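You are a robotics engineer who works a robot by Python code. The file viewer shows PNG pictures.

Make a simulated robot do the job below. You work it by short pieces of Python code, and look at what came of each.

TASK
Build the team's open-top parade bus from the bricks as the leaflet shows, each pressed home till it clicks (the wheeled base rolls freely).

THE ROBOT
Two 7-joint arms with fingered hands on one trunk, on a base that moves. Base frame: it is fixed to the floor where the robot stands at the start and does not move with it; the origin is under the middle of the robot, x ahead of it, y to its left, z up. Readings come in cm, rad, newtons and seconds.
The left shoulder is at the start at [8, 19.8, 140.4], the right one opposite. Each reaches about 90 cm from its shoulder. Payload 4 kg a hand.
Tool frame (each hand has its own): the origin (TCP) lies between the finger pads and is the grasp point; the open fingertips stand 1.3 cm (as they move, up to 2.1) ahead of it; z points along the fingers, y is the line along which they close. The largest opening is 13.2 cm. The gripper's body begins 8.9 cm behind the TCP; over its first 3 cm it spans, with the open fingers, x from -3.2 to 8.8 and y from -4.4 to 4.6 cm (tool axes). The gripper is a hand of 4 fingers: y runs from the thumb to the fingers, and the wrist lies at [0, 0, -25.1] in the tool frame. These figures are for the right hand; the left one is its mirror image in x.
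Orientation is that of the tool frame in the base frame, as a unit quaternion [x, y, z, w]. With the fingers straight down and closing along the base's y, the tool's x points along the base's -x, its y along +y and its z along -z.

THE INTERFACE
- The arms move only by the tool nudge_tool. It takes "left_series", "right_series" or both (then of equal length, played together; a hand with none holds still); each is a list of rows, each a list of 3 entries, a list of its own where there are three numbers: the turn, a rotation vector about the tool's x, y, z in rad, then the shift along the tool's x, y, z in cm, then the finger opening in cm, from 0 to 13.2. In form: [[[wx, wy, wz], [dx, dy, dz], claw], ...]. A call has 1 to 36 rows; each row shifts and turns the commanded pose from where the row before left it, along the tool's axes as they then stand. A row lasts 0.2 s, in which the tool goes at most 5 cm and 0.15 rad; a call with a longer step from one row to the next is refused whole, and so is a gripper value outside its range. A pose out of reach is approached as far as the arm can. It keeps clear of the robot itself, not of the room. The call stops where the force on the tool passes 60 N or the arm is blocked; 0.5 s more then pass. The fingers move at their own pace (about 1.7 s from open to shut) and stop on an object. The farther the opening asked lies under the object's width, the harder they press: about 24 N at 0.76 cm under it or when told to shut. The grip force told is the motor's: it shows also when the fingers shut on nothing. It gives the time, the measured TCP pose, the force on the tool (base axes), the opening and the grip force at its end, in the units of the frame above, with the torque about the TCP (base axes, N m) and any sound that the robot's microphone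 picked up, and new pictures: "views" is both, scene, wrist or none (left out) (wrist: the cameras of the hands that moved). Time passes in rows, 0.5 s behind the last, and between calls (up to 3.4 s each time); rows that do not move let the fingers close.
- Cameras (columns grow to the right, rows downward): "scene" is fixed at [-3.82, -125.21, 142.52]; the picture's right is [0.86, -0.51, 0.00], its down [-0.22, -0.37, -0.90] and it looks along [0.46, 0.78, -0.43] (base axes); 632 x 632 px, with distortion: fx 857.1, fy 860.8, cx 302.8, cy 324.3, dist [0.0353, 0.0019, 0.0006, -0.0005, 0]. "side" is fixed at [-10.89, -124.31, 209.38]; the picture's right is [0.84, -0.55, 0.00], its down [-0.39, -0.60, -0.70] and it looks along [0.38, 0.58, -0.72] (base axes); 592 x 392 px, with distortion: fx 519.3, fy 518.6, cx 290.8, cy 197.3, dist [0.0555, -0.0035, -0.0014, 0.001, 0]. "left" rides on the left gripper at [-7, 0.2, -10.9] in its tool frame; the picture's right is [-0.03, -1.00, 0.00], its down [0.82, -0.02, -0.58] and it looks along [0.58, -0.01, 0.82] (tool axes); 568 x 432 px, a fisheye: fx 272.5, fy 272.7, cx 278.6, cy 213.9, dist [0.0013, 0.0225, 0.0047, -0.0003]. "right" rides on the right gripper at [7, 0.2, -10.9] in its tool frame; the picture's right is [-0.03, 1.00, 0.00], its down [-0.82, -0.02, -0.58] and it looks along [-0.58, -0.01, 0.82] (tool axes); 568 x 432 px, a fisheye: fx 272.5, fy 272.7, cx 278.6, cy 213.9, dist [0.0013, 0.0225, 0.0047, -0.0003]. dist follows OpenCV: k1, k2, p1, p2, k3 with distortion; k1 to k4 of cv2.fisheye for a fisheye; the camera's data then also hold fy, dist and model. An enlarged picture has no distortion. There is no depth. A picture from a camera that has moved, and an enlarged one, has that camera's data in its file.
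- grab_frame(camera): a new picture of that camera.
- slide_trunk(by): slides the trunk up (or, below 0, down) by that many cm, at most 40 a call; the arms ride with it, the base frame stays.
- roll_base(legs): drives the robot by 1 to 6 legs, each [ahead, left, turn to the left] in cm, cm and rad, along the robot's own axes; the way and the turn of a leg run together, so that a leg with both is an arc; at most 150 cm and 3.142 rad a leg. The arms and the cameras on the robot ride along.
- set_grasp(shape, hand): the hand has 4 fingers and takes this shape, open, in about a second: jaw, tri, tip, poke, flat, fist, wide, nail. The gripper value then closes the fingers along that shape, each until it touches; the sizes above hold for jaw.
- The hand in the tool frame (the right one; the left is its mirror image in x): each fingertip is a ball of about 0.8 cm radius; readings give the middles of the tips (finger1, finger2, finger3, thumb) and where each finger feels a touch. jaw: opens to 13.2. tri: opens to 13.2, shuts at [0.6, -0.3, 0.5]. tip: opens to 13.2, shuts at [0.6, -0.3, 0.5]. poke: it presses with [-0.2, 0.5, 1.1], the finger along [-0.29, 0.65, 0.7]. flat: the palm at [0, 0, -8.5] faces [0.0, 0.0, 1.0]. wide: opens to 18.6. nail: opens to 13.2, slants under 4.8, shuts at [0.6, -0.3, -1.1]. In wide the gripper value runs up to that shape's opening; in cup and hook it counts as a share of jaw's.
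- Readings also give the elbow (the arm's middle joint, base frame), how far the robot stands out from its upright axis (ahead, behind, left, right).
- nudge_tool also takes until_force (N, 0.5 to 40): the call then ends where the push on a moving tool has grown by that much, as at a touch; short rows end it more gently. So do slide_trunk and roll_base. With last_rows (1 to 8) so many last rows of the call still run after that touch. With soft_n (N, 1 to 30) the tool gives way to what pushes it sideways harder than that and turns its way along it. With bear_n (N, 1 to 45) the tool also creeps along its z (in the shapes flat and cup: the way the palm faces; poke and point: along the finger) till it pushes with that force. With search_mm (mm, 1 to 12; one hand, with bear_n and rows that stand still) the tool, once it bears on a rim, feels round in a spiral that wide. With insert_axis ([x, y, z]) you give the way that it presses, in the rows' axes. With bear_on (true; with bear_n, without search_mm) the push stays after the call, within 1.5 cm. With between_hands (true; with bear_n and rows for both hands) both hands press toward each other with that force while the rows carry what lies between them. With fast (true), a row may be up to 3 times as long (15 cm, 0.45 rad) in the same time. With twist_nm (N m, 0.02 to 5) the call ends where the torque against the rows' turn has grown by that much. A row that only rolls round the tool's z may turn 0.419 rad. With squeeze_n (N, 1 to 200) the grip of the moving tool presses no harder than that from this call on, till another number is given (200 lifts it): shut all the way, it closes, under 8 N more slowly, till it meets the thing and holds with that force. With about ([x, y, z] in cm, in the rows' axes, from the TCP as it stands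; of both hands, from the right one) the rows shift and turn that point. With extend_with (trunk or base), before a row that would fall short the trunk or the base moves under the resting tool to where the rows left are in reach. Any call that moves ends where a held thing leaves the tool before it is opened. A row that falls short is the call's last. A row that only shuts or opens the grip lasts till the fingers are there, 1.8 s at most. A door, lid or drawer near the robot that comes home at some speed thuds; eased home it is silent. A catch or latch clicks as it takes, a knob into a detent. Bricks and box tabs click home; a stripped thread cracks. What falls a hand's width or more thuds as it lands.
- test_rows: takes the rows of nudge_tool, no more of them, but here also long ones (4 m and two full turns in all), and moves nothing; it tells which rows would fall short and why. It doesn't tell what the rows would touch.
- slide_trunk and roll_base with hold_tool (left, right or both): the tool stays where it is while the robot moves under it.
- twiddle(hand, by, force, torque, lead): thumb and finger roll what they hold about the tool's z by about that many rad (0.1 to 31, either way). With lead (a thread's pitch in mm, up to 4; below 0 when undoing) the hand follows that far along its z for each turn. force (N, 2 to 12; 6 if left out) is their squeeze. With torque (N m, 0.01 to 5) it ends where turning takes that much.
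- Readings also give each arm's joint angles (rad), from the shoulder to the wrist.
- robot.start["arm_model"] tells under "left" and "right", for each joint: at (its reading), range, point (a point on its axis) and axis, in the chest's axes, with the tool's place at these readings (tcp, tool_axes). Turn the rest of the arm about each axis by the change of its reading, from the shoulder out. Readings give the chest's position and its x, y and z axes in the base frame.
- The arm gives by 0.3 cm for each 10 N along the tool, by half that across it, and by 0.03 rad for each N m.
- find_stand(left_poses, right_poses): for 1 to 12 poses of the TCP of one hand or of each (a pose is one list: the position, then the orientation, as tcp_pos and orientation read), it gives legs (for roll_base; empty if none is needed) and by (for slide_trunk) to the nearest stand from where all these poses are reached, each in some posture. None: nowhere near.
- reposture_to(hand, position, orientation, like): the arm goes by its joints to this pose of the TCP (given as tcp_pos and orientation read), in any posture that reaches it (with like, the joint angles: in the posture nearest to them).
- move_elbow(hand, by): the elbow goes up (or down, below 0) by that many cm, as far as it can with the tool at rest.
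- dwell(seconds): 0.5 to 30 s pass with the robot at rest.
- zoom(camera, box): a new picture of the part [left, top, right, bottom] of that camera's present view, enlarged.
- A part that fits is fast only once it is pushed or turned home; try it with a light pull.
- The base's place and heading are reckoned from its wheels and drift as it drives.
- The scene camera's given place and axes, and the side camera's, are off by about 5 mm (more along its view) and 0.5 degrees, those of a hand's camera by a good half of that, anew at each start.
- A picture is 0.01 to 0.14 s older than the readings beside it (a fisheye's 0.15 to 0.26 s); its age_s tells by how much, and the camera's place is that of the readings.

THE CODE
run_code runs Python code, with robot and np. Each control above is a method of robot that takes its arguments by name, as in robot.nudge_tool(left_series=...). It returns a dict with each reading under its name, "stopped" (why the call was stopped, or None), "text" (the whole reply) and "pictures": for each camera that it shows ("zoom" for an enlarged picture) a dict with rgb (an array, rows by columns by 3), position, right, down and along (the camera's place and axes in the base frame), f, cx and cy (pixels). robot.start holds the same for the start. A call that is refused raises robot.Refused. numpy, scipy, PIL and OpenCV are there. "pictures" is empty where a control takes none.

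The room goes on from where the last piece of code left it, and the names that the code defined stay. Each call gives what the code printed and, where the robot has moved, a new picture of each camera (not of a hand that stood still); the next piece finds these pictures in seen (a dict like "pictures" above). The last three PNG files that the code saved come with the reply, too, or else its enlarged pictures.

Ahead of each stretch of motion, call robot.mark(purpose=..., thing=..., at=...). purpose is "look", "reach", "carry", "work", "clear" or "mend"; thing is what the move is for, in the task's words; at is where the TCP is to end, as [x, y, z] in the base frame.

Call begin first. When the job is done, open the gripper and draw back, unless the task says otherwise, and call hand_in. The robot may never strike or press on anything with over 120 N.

Request:
begin()

```text
The code runs in /workdir/runs/start0.
t: 0.0
left_tcp_pos: [38.01, 7.51, 99.99]
left_orientation: [0.0, 1.0, 0.0, 0.0]
left_contact_force: [-0.4, 1.1, 0.3]
left_torque: [0.0, -0.01, 0.01]
left_gripper_width: 13.18
left_grasp_force: 0.1
left_shape: jaw
left_fingertips: [[-1.79, 7.43, 0.5], [1.82, 7.35, 0.52], [1.77, -7.41, 0.52], [-1.86, -7.32, 0.5]]
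left_joint angles: [-0.384, -0.609, 1.243, 1.379, 1.993, 2.698, -2.335]
left_elbow: [11.06, 18.61, 115.09]
right_tcp_pos: [22.82, -44.88, 99.77]
right_orientation: [0.001, 1.0, 0.0, 0.0]
right_contact_force: [-0.5, -1.0, 0.2]
right_torque: [0.0, 0.01, 0.03]
right_gripper_width: 13.2
right_grasp_force: 0.1
right_shape: jaw
right_fingertips: [[1.83, 7.38, 0.48], [-1.84, 7.41, 0.49], [-1.78, -7.4, 0.57], [1.76, -7.44, 0.48]]
right_joint angles: [1.038, -1.016, 1.66, 1.197, 0.862, -2.332, -1.745]
right_elbow: [6.98, -18.52, 120.39]
trunk travel left (down, up): [-81.4, 2.6]
robot x, y, heading: [-0.01, -0.14, -0.001]
stands out: [47.6, 27.5, 30.5, 53.1]
chest position: [0.16, -0.16, 140.41]
chest axes: [[1.0, 0.0, -0.0008], [0.0, 1.0, 0.0005], [0.0008, -0.0005, 1.0]]
at 0 s; pictures: scene, right, left, side
```

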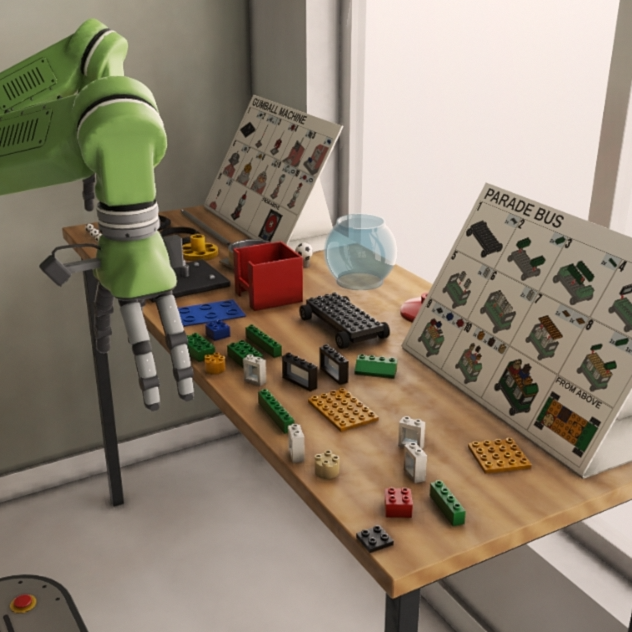

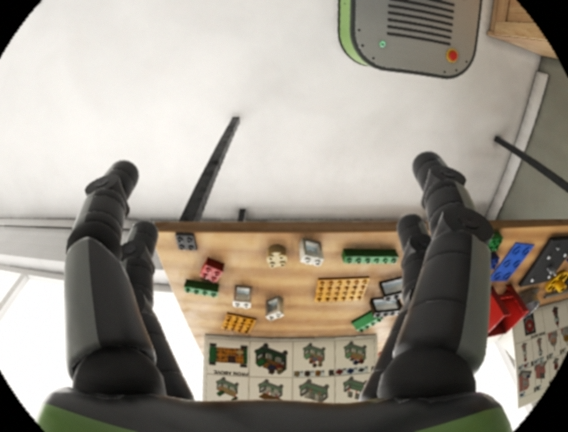

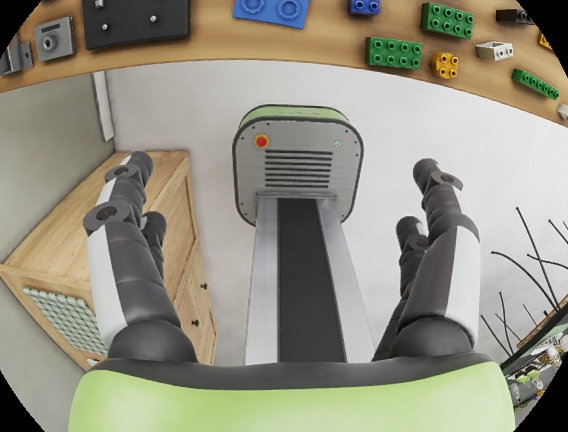

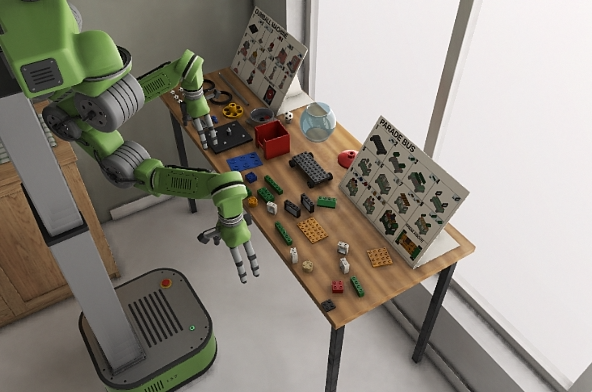

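```python
from PIL import Image
import cv2
def sv(a,name,scale=1):
    im=Image.fromarray(np.asarray(a).astype(np.uint8))
    if scale!=1: im=im.resize((int(im.width*scale),int(im.height*scale)),Image.LANCZOS)
    im.save(name)
print(robot.start.keys())
print({k:v for k,v in robot.start['pictures']['scene'].items() if k!='rgb'})
z=robot.zoom(camera='scene',box=[400,170,632,480])
print(z['text'])
print({k:(v if k!='rgb' else v.shape) for k,v in z['pictures']['zoom'].items()})
sv(z['pictures']['zoom']['rgb'],'a.png')
z=robot.zoom(camera='side',box=[335,110,475,275])
sv(z['pictures']['zoom']['rgb'],'b.png')
print(robot.start['arm_model'])
```

```text
dict_keys(['stopped', 'text', 't', 'left_tcp_pos', 'left_orientation', 'left_contact_force', 'left_torque', 'left_gripper_width', 'left_grasp_force', 'left_shape', 'left_fingertips', 'left_joint angles', 'left_elbow', 'right_tcp_pos', 'right_orientation', 'right_contact_force', 'right_torque', 'right_gripper_width', 'right_grasp_force', 'right_shape', 'right_fingertips', 'right_joint angles', 'right_elbow', 'trunk travel left (down, up)', 'robot x, y, heading', 'stands out', 'chest position', 'chest axes', 'pictures', 'arm_model'])
{'position': array([  -3.82, -125.21,  142.52]), 'right': array([ 0.8604, -0.5096,  0.    ]), 'down': array([-0.2169, -0.3661, -0.9049]), 'along': array([ 0.4612,  0.7786, -0.4255]), 'f': 857.1, 'cx': 302.8, 'cy': 324.3, 'fy': 860.8, 'dist': array([ 0.0353,  0.0019,  0.0006, -0.0005,  0.    ]), 'model': 'radial', 'age_s': 0.02}
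2.05 times; it has an f, cx and cy of its own
{'position': array([  -3.82, -125.21,  142.52]), 'right': array([ 0.8604, -0.5096,  0.    ]), 'down': array([-0.2169, -0.3661, -0.9049]), 'along': array([ 0.4612,  0.7786, -0.4255]), 'f': 1757.6, 'cx': -43.4, 'cy': 314.5, 'age_s': 0.02, 'rgb': (632, 632, 3)}
{'left': {'at': [-0.3838, -0.60947, 1.24285, 1.37933, 1.99369, 2.69898, -2.33508], 'range': [[-1.8675, 1.8675], [-1.15192, 2.16421], [-0.45379, 1.65806], [0.03491, 2.56563], [-2.86234, 2.86234], [-2.86234, 2.86234], [-3.00197, 3.00197]], 'point': [[7.88, 19.83, 10.02], [7.88, 19.83, 0.01], [-1.02, 23.42, -13.77], [10.9, 18.6, -25.16], [20.51, 14.72, -24.23], [37.9, 7.7, -15.34], [37.9, 7.7, -22.34]], 'axis': [[-0.0008, 0.0005, 1.0], [-0.3744, -0.9273, 0.0002], [-0.3744, -0.9273, 0.0002], [-0.3744, -0.9273, 0.0002], [-0.8378, 0.3382, -0.4285], [-0.5998, 0.6255, 0.4991], [-0.0011, 0.0008, 1.0]], 'slides': [False, False, False, False, False, False, False], 'tcp': [37.92, 7.69, -40.47], 'tool_axes': [[-1.0, 0.0, -0.001], [0.0, 1.0, -0.0008], [0.0011, -0.0008, -1.0]]}, 'right': {'at': [1.0376, -1.01508, 1.65998, 1.19642, 0.86254, -2.33228, -1.74603], 'range': [[-1.8675, 1.8675], [-1.15192, 2.16421], [-0.45379, 1.65806], [0.03491, 2.56563], [-2.86234, 2.86234], [-2.86234, 2.86234], [-3.00197, 3.00197]], 'point': [[7.88, -19.68, 10.04], [7.88, -19.68, 0.03], [0.64, -7.4, -8.84], [7.24, -18.58, -20.08], [12.52, -27.51, -20.94], [22.67, -44.73, -15.38], [22.68, -44.73, -22.38]], 'axis': [[0.0008, -0.0005, -1.0], [-0.8612, -0.5083, -0.0004], [-0.8612, -0.5083, -0.0004], [-0.8612, -0.5083, -0.0004], [0.4896, -0.8297, 0.2681], [-0.1504, -0.853, -0.4997], [0.0008, -0.0007, -1.0]], 'slides': [False, False, False, False, False, False, False], 'tcp': [22.69, -44.74, -40.51], 'tool_axes':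 [[-1.0, -0.0001, -0.0008], [-0.0001, 1.0, -0.0007], [0.0008, -0.0007, -1.0]]}}
at 0 s; pictures: a.png, b.png
```

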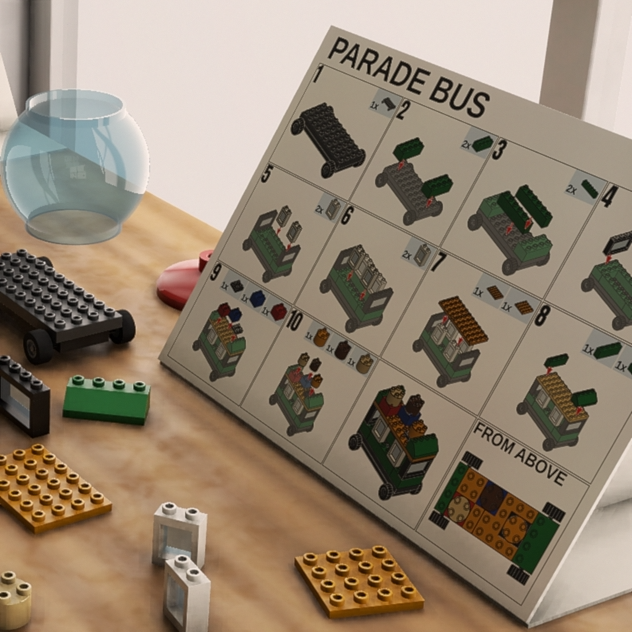

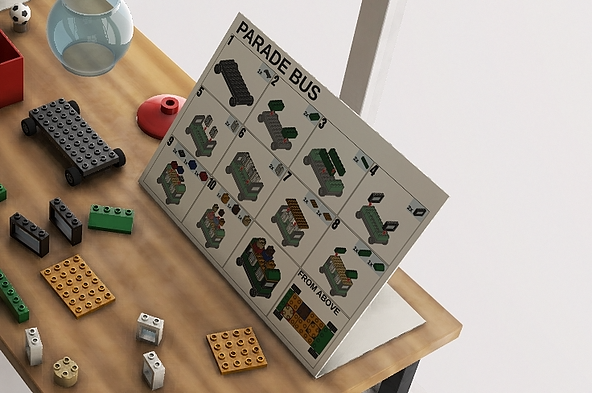

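```python
def zm(cam,box,name=None,scale=1):
    z=robot.zoom(camera=cam,box=list(box))
    p=z['pictures']['zoom']
    if name: sv(p['rgb'],name,scale)
    return p
a=zm('scene',[460,195,565,300],'a.png',1.5)
b=zm('scene',[527,225,632,330],'b.png',1.5)
c=zm('scene',[425,255,530,360],'c.png',1.5)
```

```text
at 0 s; pictures: a.png, b.png, c.png
```

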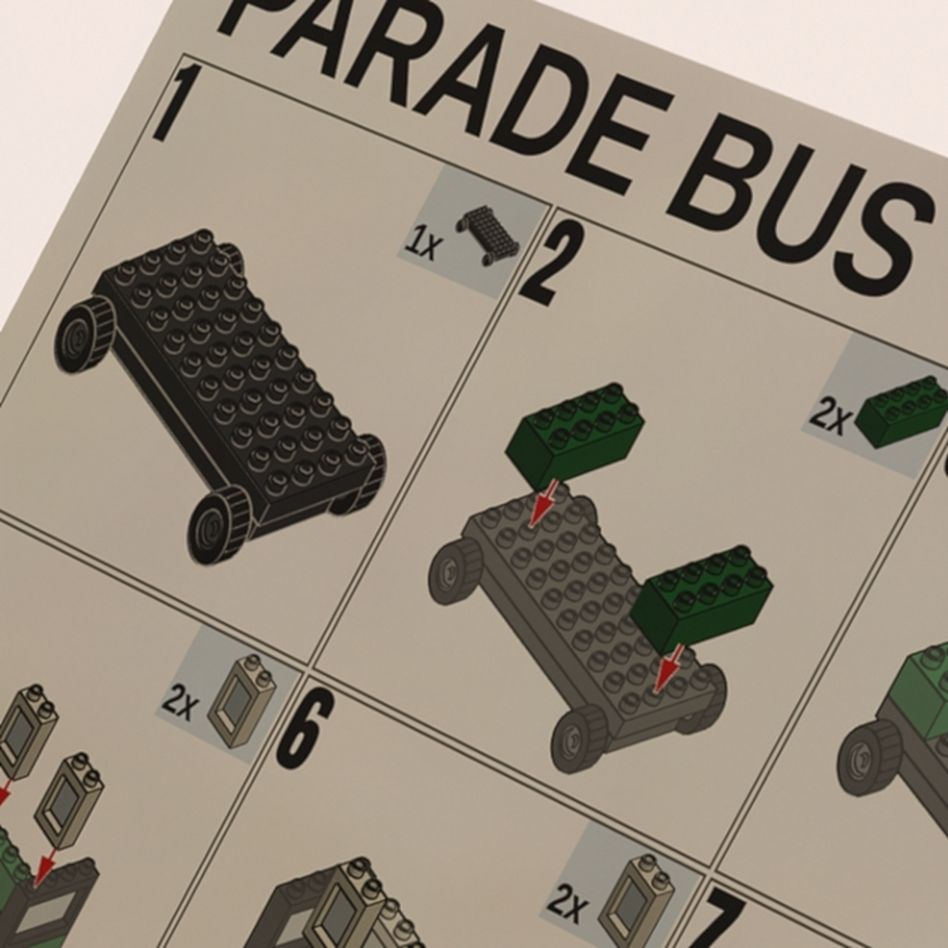

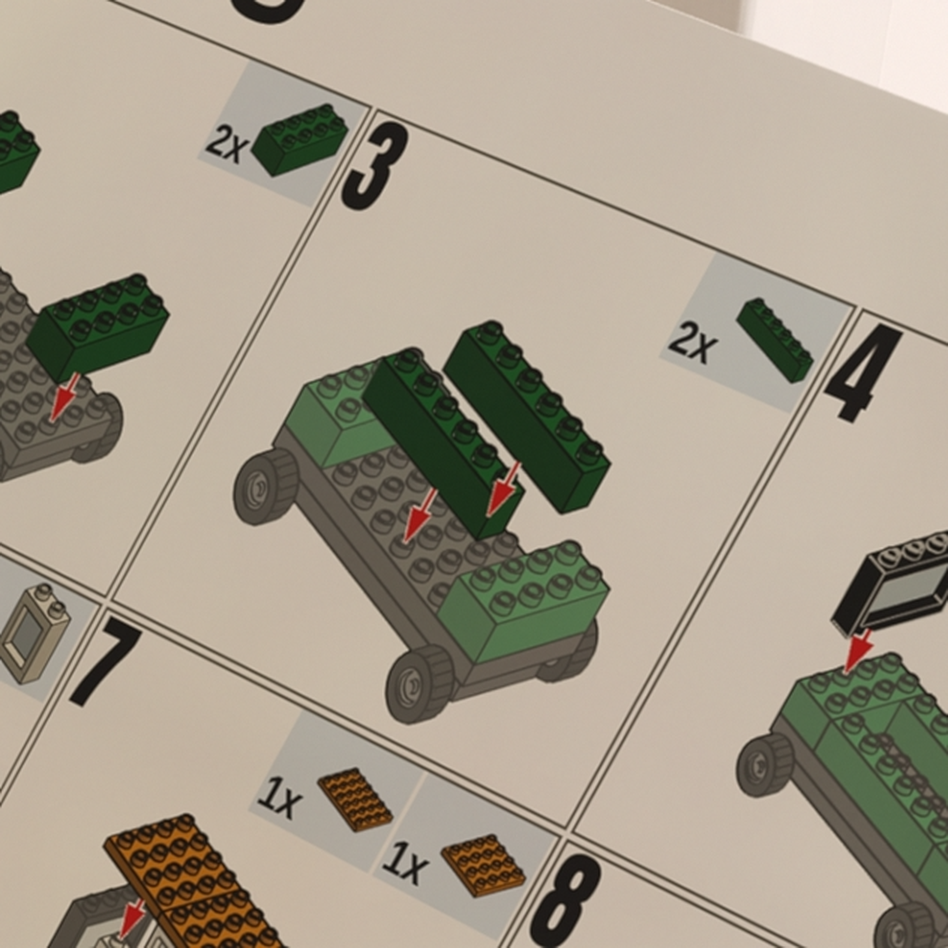

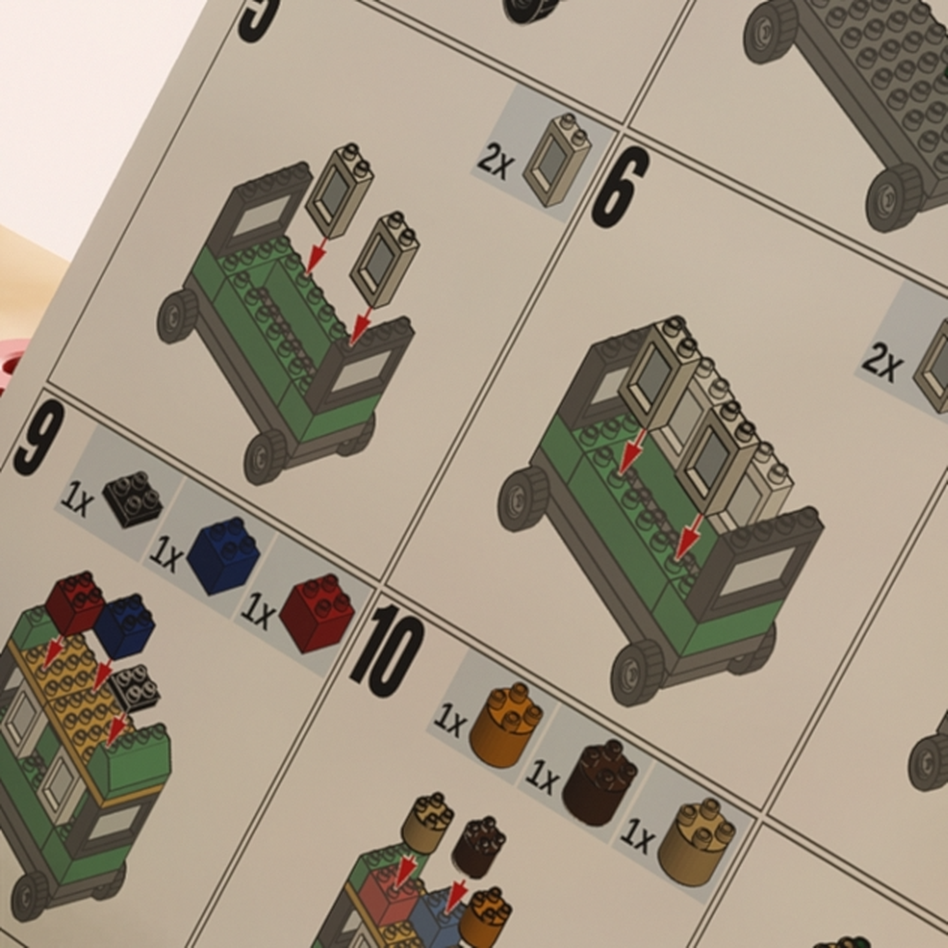

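```python
a=zm('scene',[520,290,625,395],'a.png',1.5)
b=zm('scene',[405,295,510,400],'b.png',1.5)
c=zm('scene',[490,350,610,470],'c.png',1.5)
```

```text
at 0 s; pictures: a.png, b.png, c.png
```

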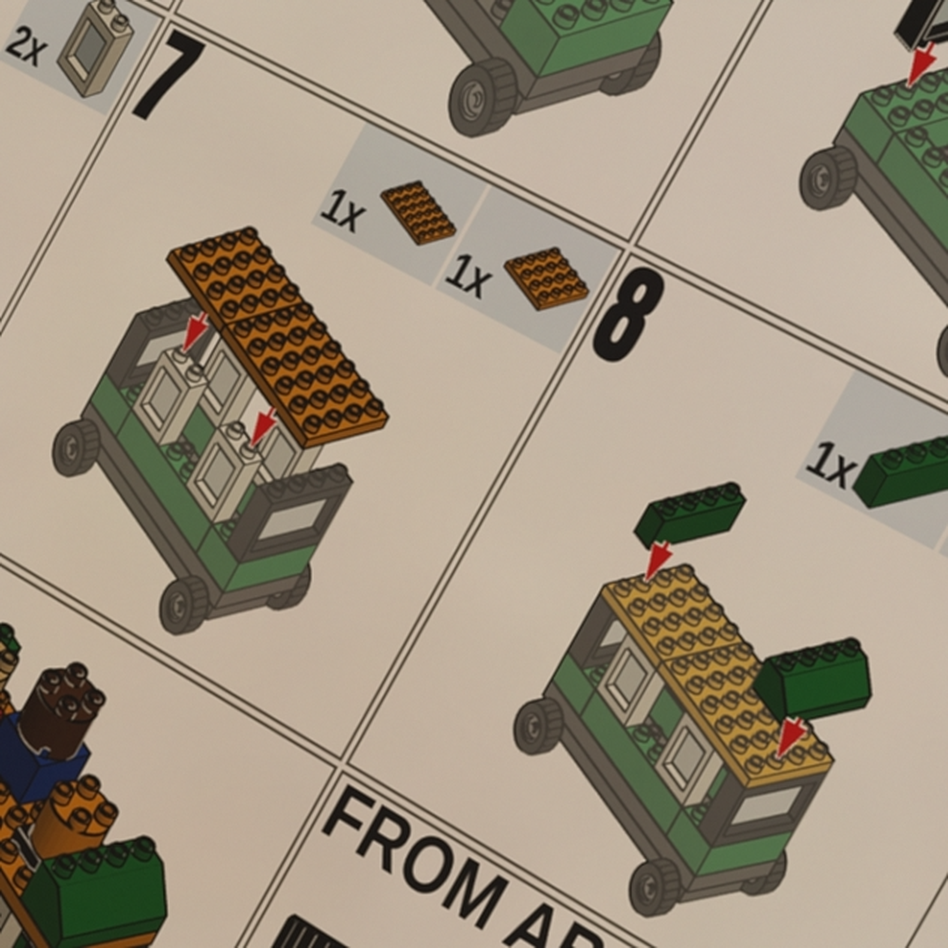

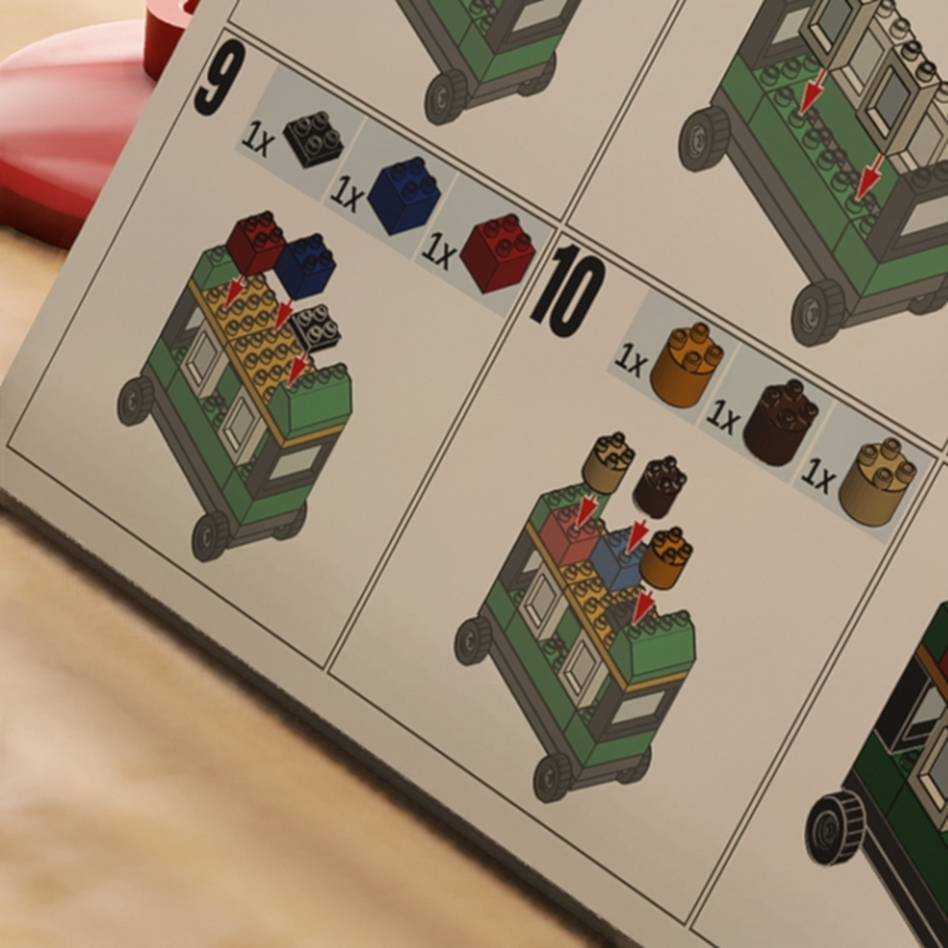

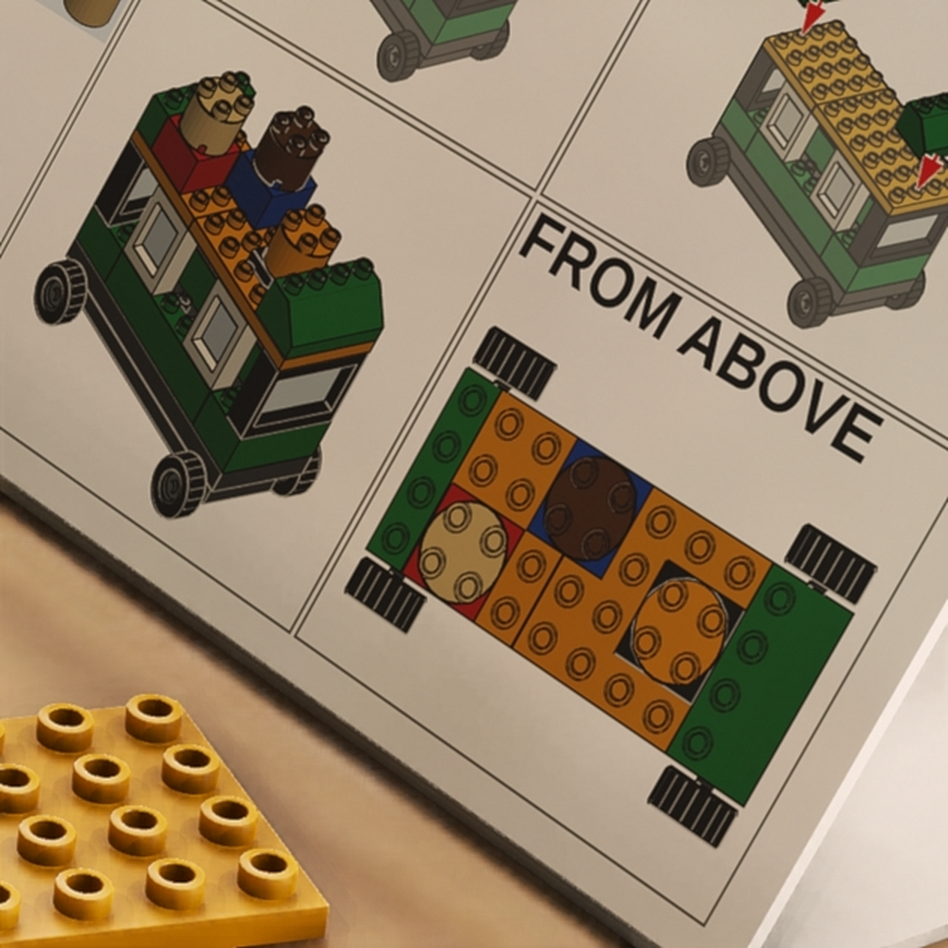

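```python
a=zm('scene',[170,270,400,440],'a.png',1.5)
b=zm('scene',[270,370,540,560],'b.png',1.5)
c=zm('side',[390,165,490,232],'c.png',1.6)
```

```text
at 0 s; pictures: a.png, b.png, c.png
```

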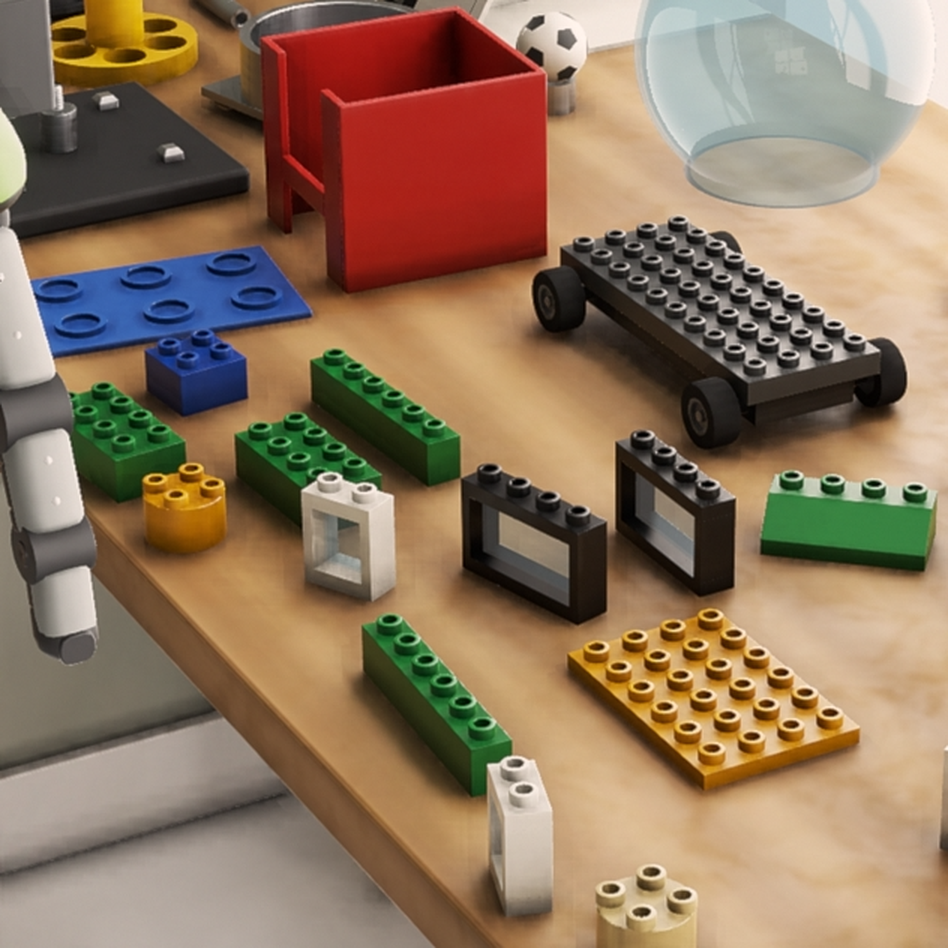

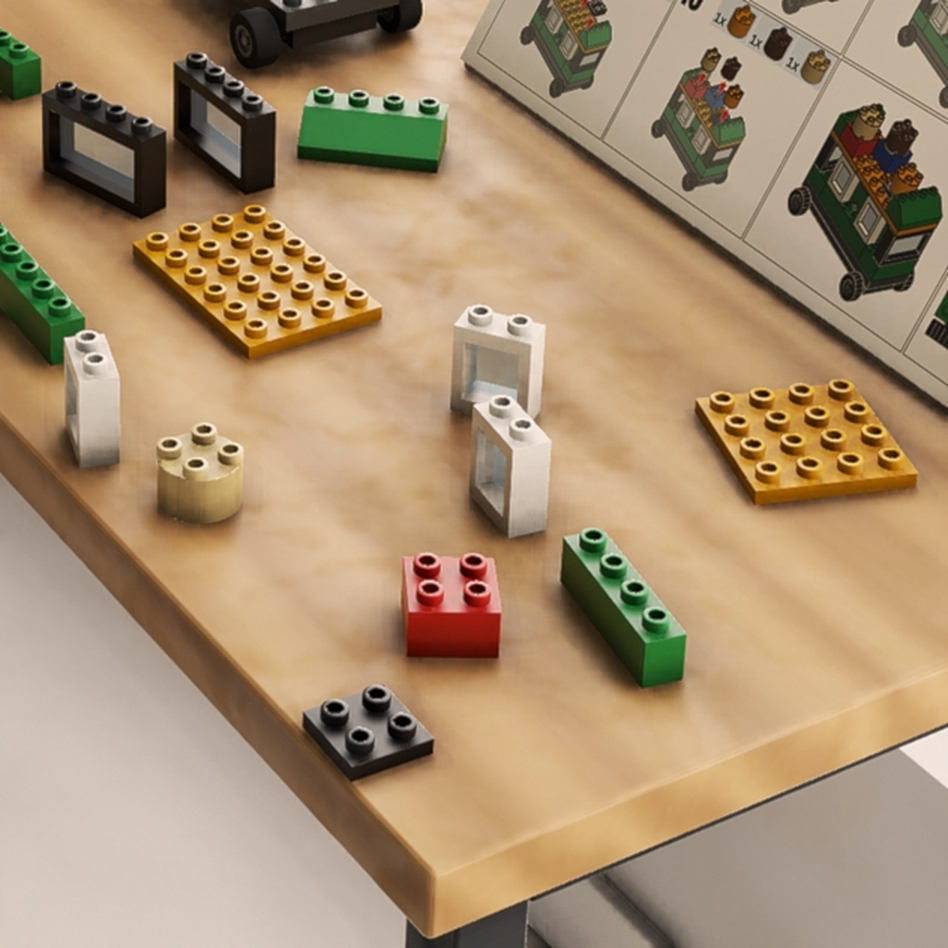

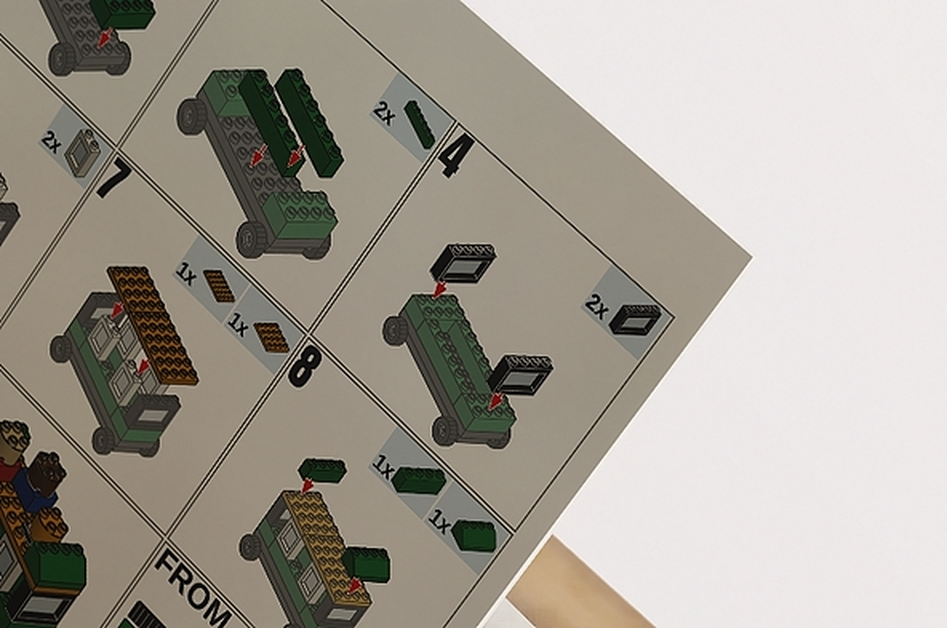

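```python
a=zm('side',[220,130,360,225],'a.png',1.8)
b=zm('side',[260,205,410,320],'b.png',1.8)
c=zm('side',[150,60,370,205],'c.png',1.8)
```

```text
at 0 s; pictures: a.png, b.png, c.png
```

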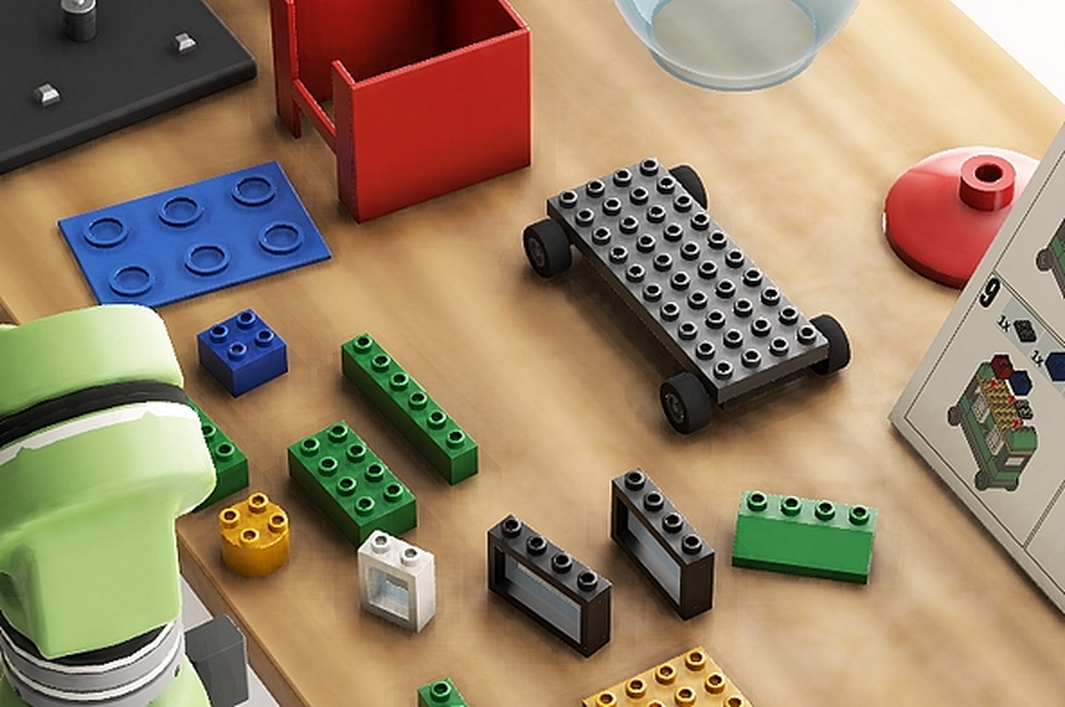

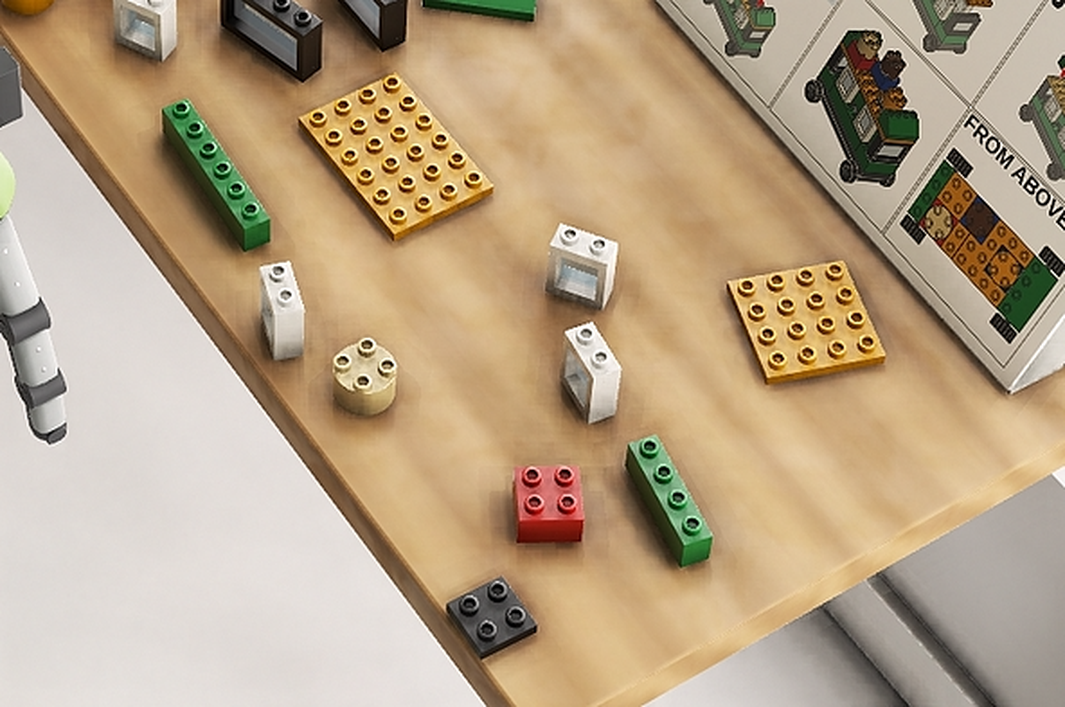

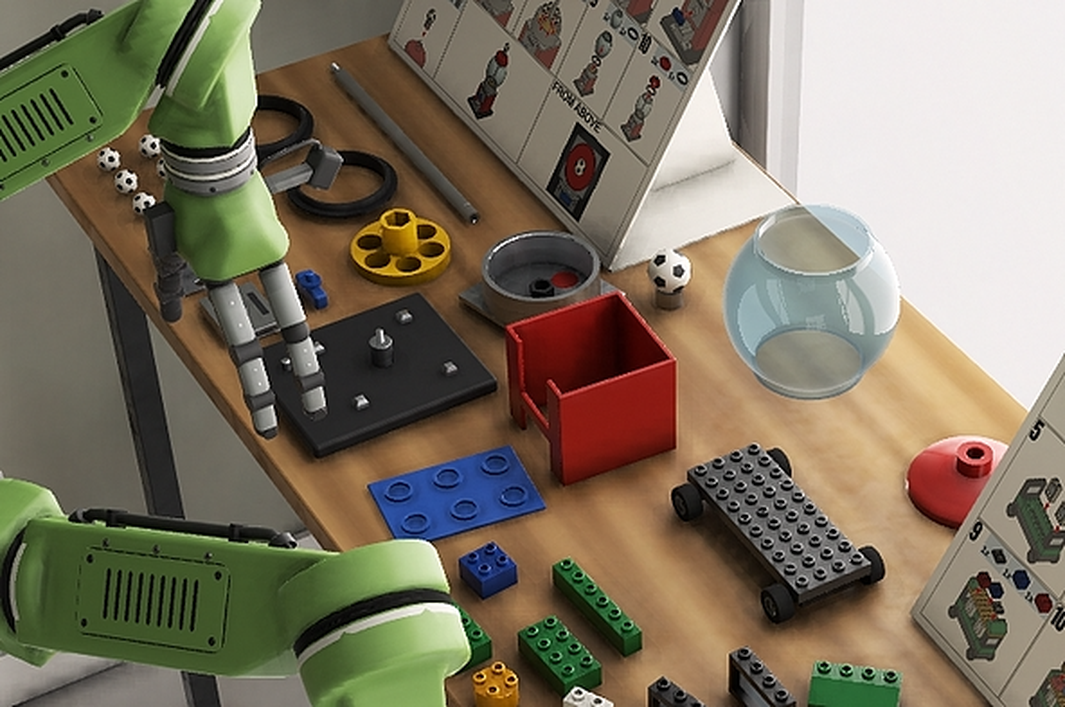

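```python
for c in ['left','right']:
    print({k:(v if k!='rgb' else v.shape) for k,v in robot.start['pictures'][c].items()})
a=zm('left',[300,0,568,160],'a.png',1.8)
b=zm('right',[150,200,420,400],'b.png',1.8)
c=zm('right',[380,200,568,400],'c.png',1.8)
```

```text
{'position': array([ 45.03,   7.9 , 110.81]), 'right': array([ 2.530e-02, -9.997e-01, -2.000e-04]), 'down': array([-0.8162, -0.0208,  0.5773]), 'along': array([-0.5771, -0.0144, -0.8165]), 'f': 272.5, 'cx': 278.6, 'cy': 213.9, 'fy': 272.7, 'dist': array([ 0.0013,  0.0225,  0.0047, -0.0003]), 'model': 'fisheye', 'age_s': 0.181, 'rgb': (432, 568, 3)}
{'position': array([ 15.84, -44.73, 110.69]), 'right': array([2.760e-02, 9.996e-01, 7.000e-04]), 'down': array([ 0.817 , -0.0229,  0.5763]), 'along': array([ 0.576 , -0.0154, -0.8172]), 'f': 272.5, 'cx': 278.6, 'cy': 213.9, 'fy': 272.7, 'dist': array([ 0.0013,  0.0225,  0.0047, -0.0003]), 'model': 'fisheye', 'age_s': 0.219, 'rgb': (432, 568, 3)}
at 0 s; pictures: a.png, b.png, c.png
```

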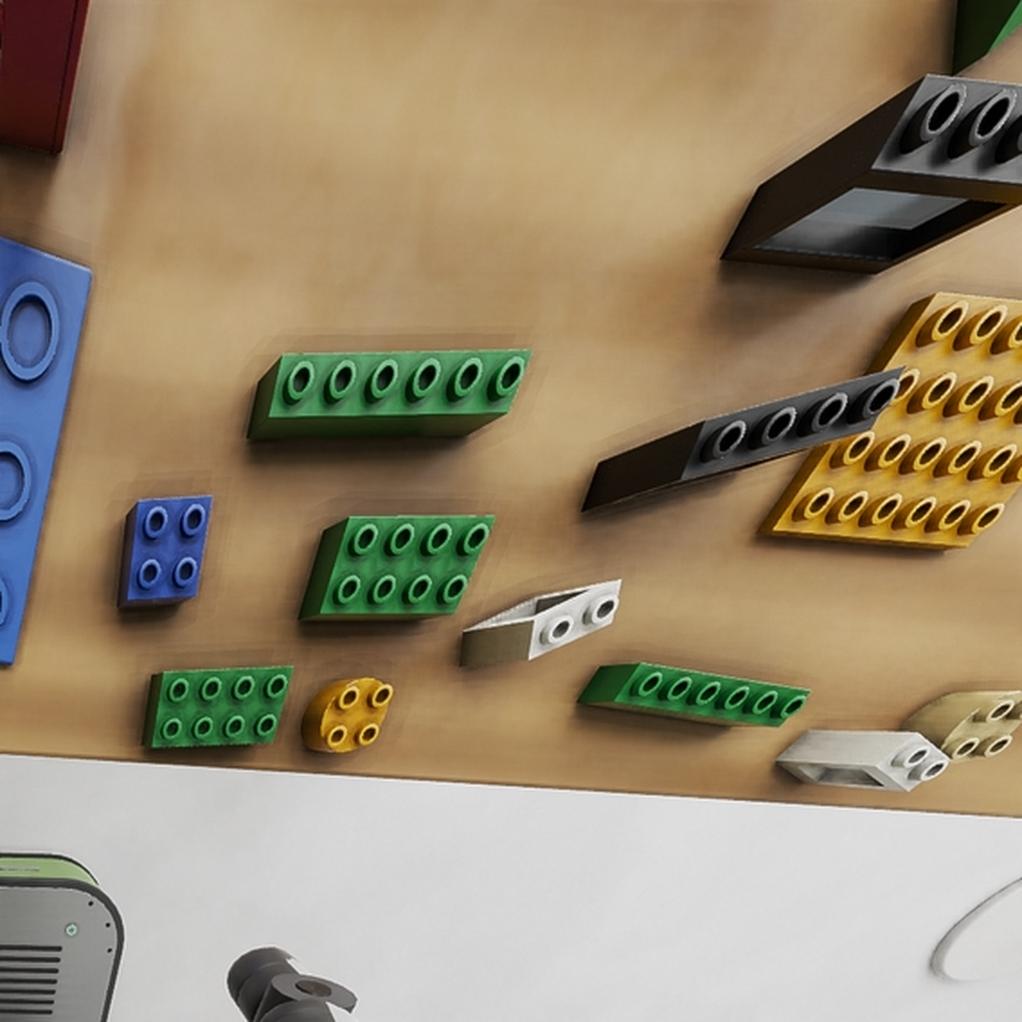

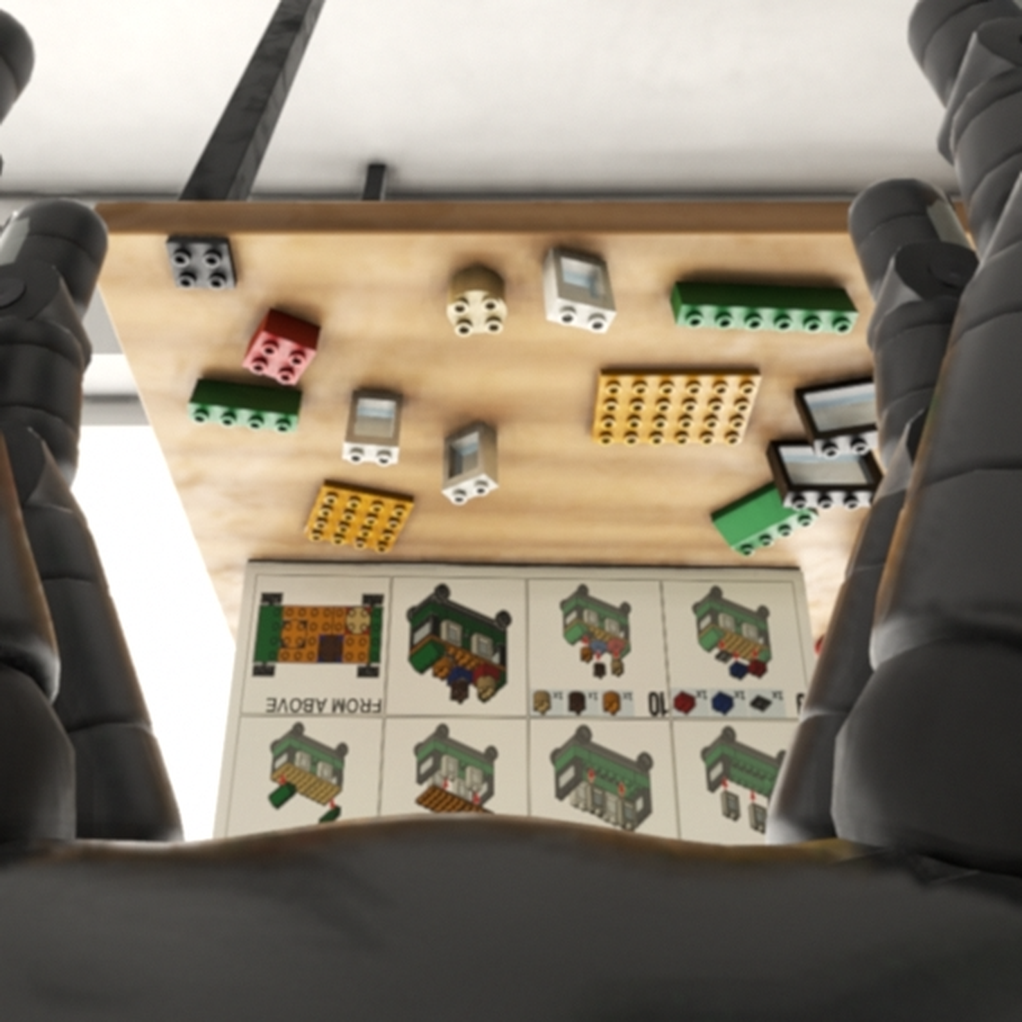

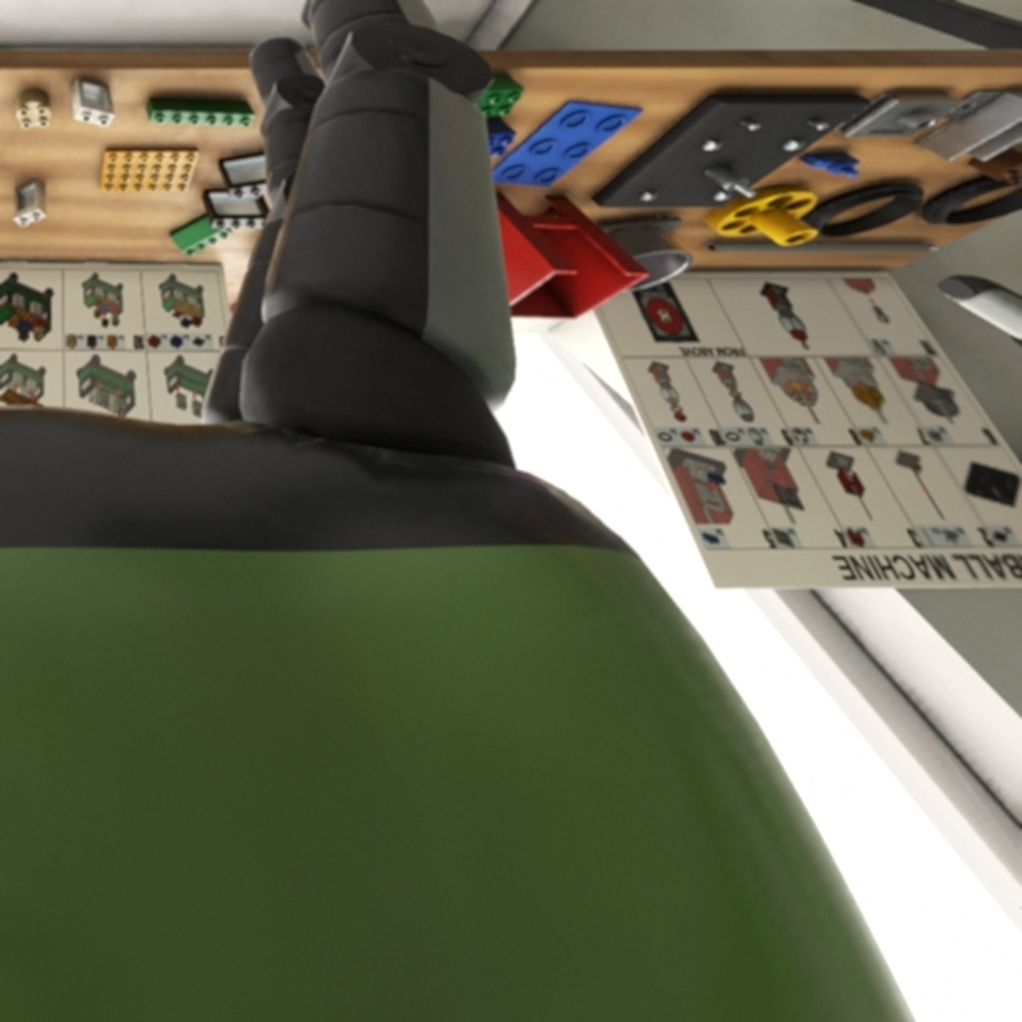

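```python
a=zm('right',[500,215,568,285],'a.png',1.8)
b=zm('left',[0,0,200,120],'b.png',1.8)
c=zm('side',[155,70,255,137],'c.png',1.8)
```

```text
at 0 s; pictures: a.png, b.png, c.png
```

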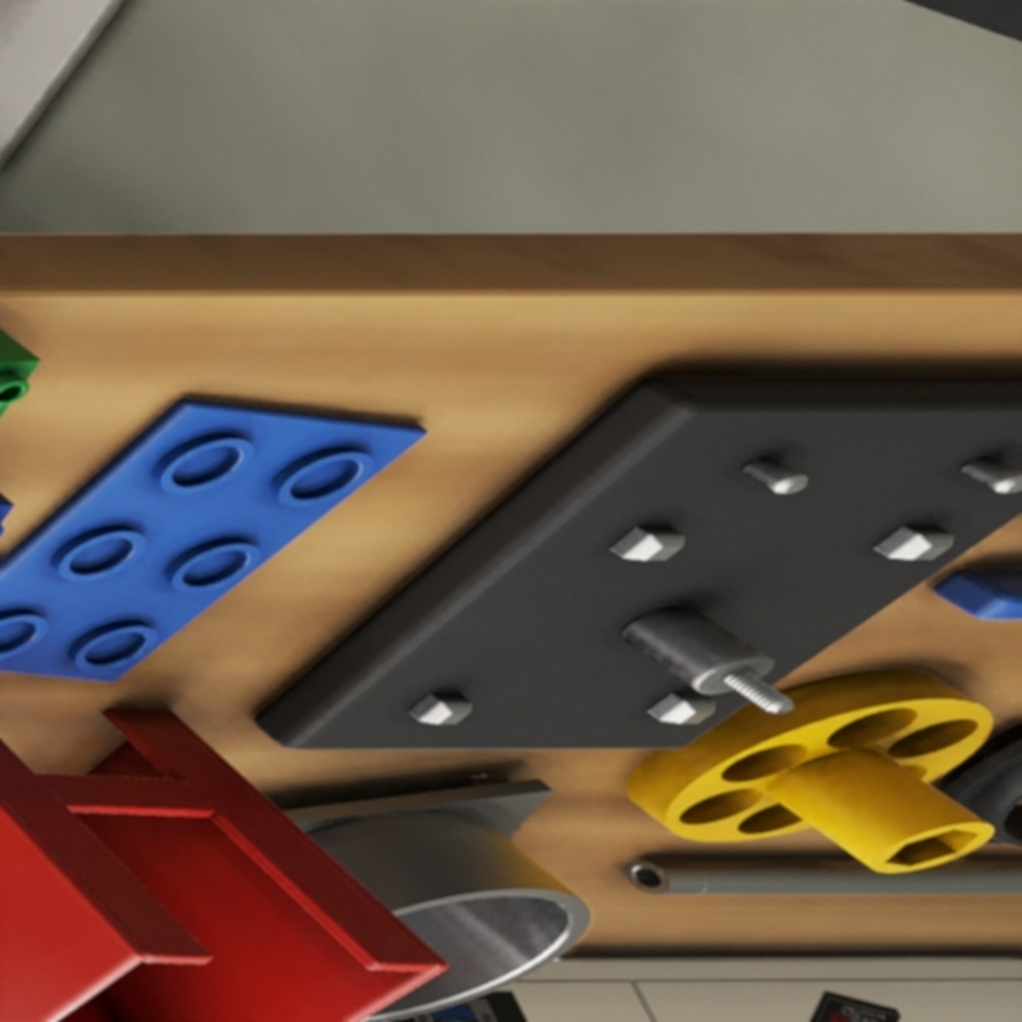

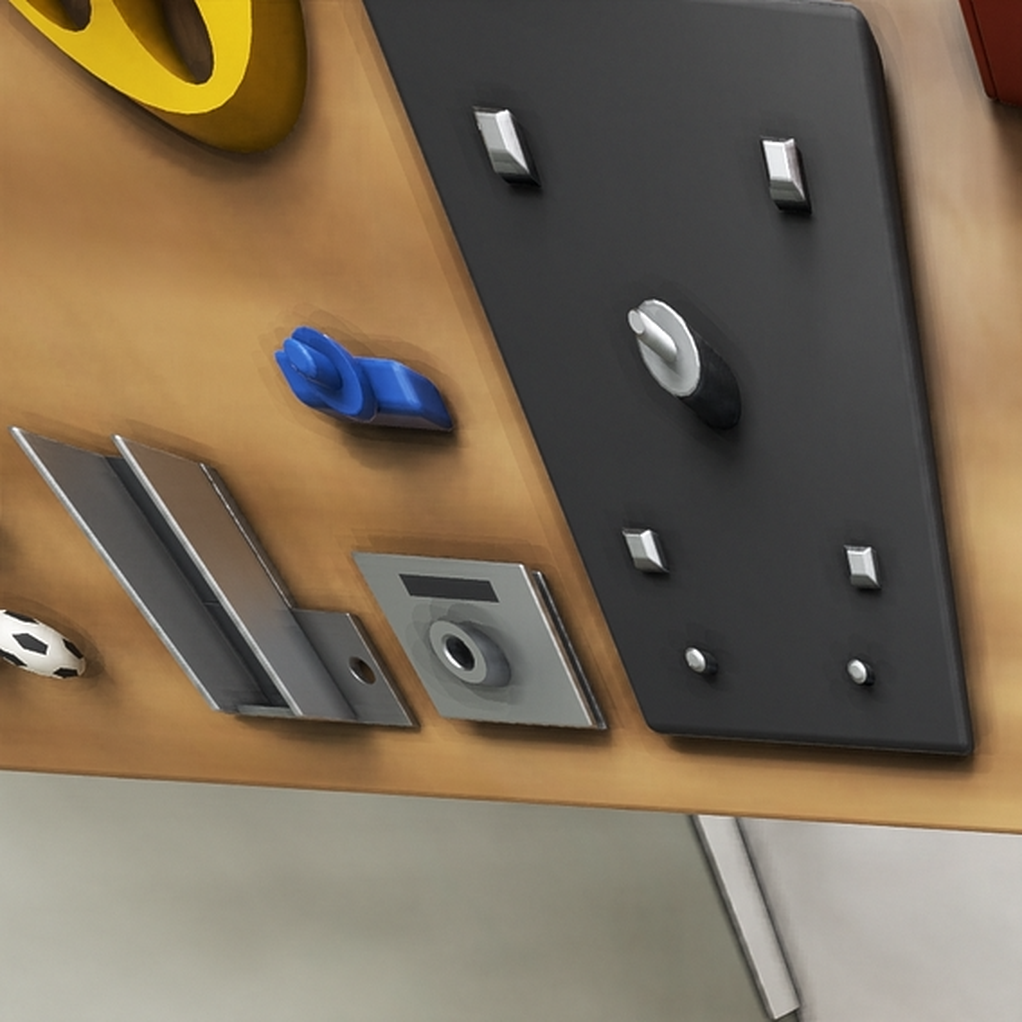

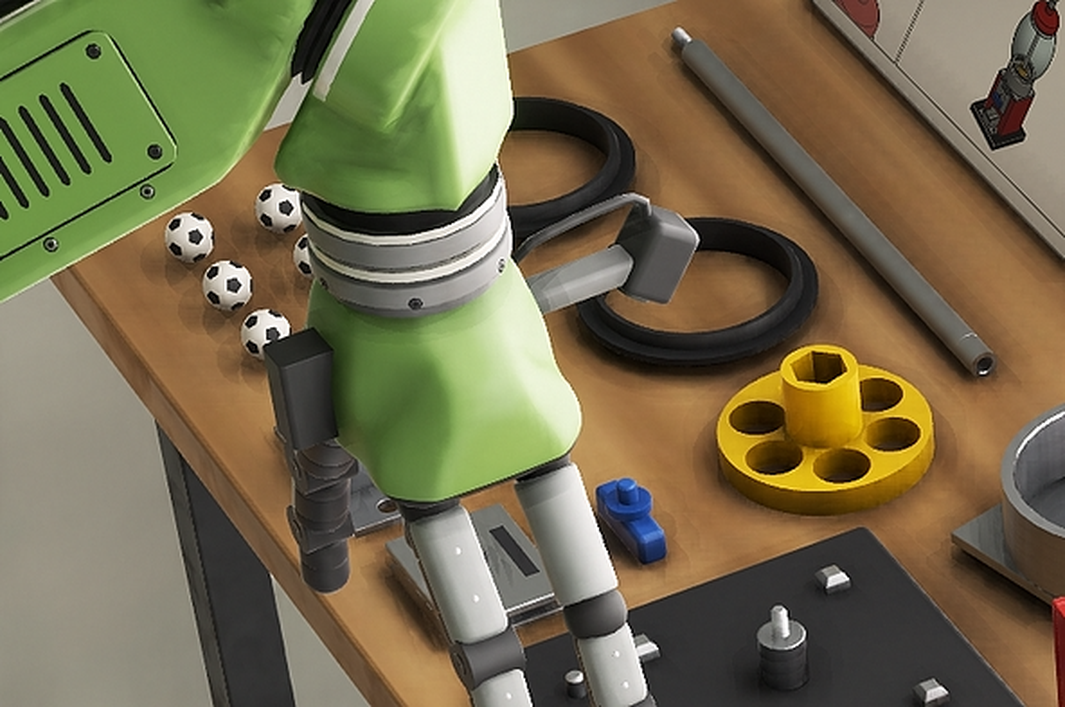

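```python
a=zm('scene',[220,190,440,350],'a.png',1.6)
b=zm('side',[290,95,400,190],'b.png',1.8)
c=zm('side',[0,130,300,392],'c.png',1.8)
```

```text
at 0 s; pictures: a.png, b.png, c.png
```

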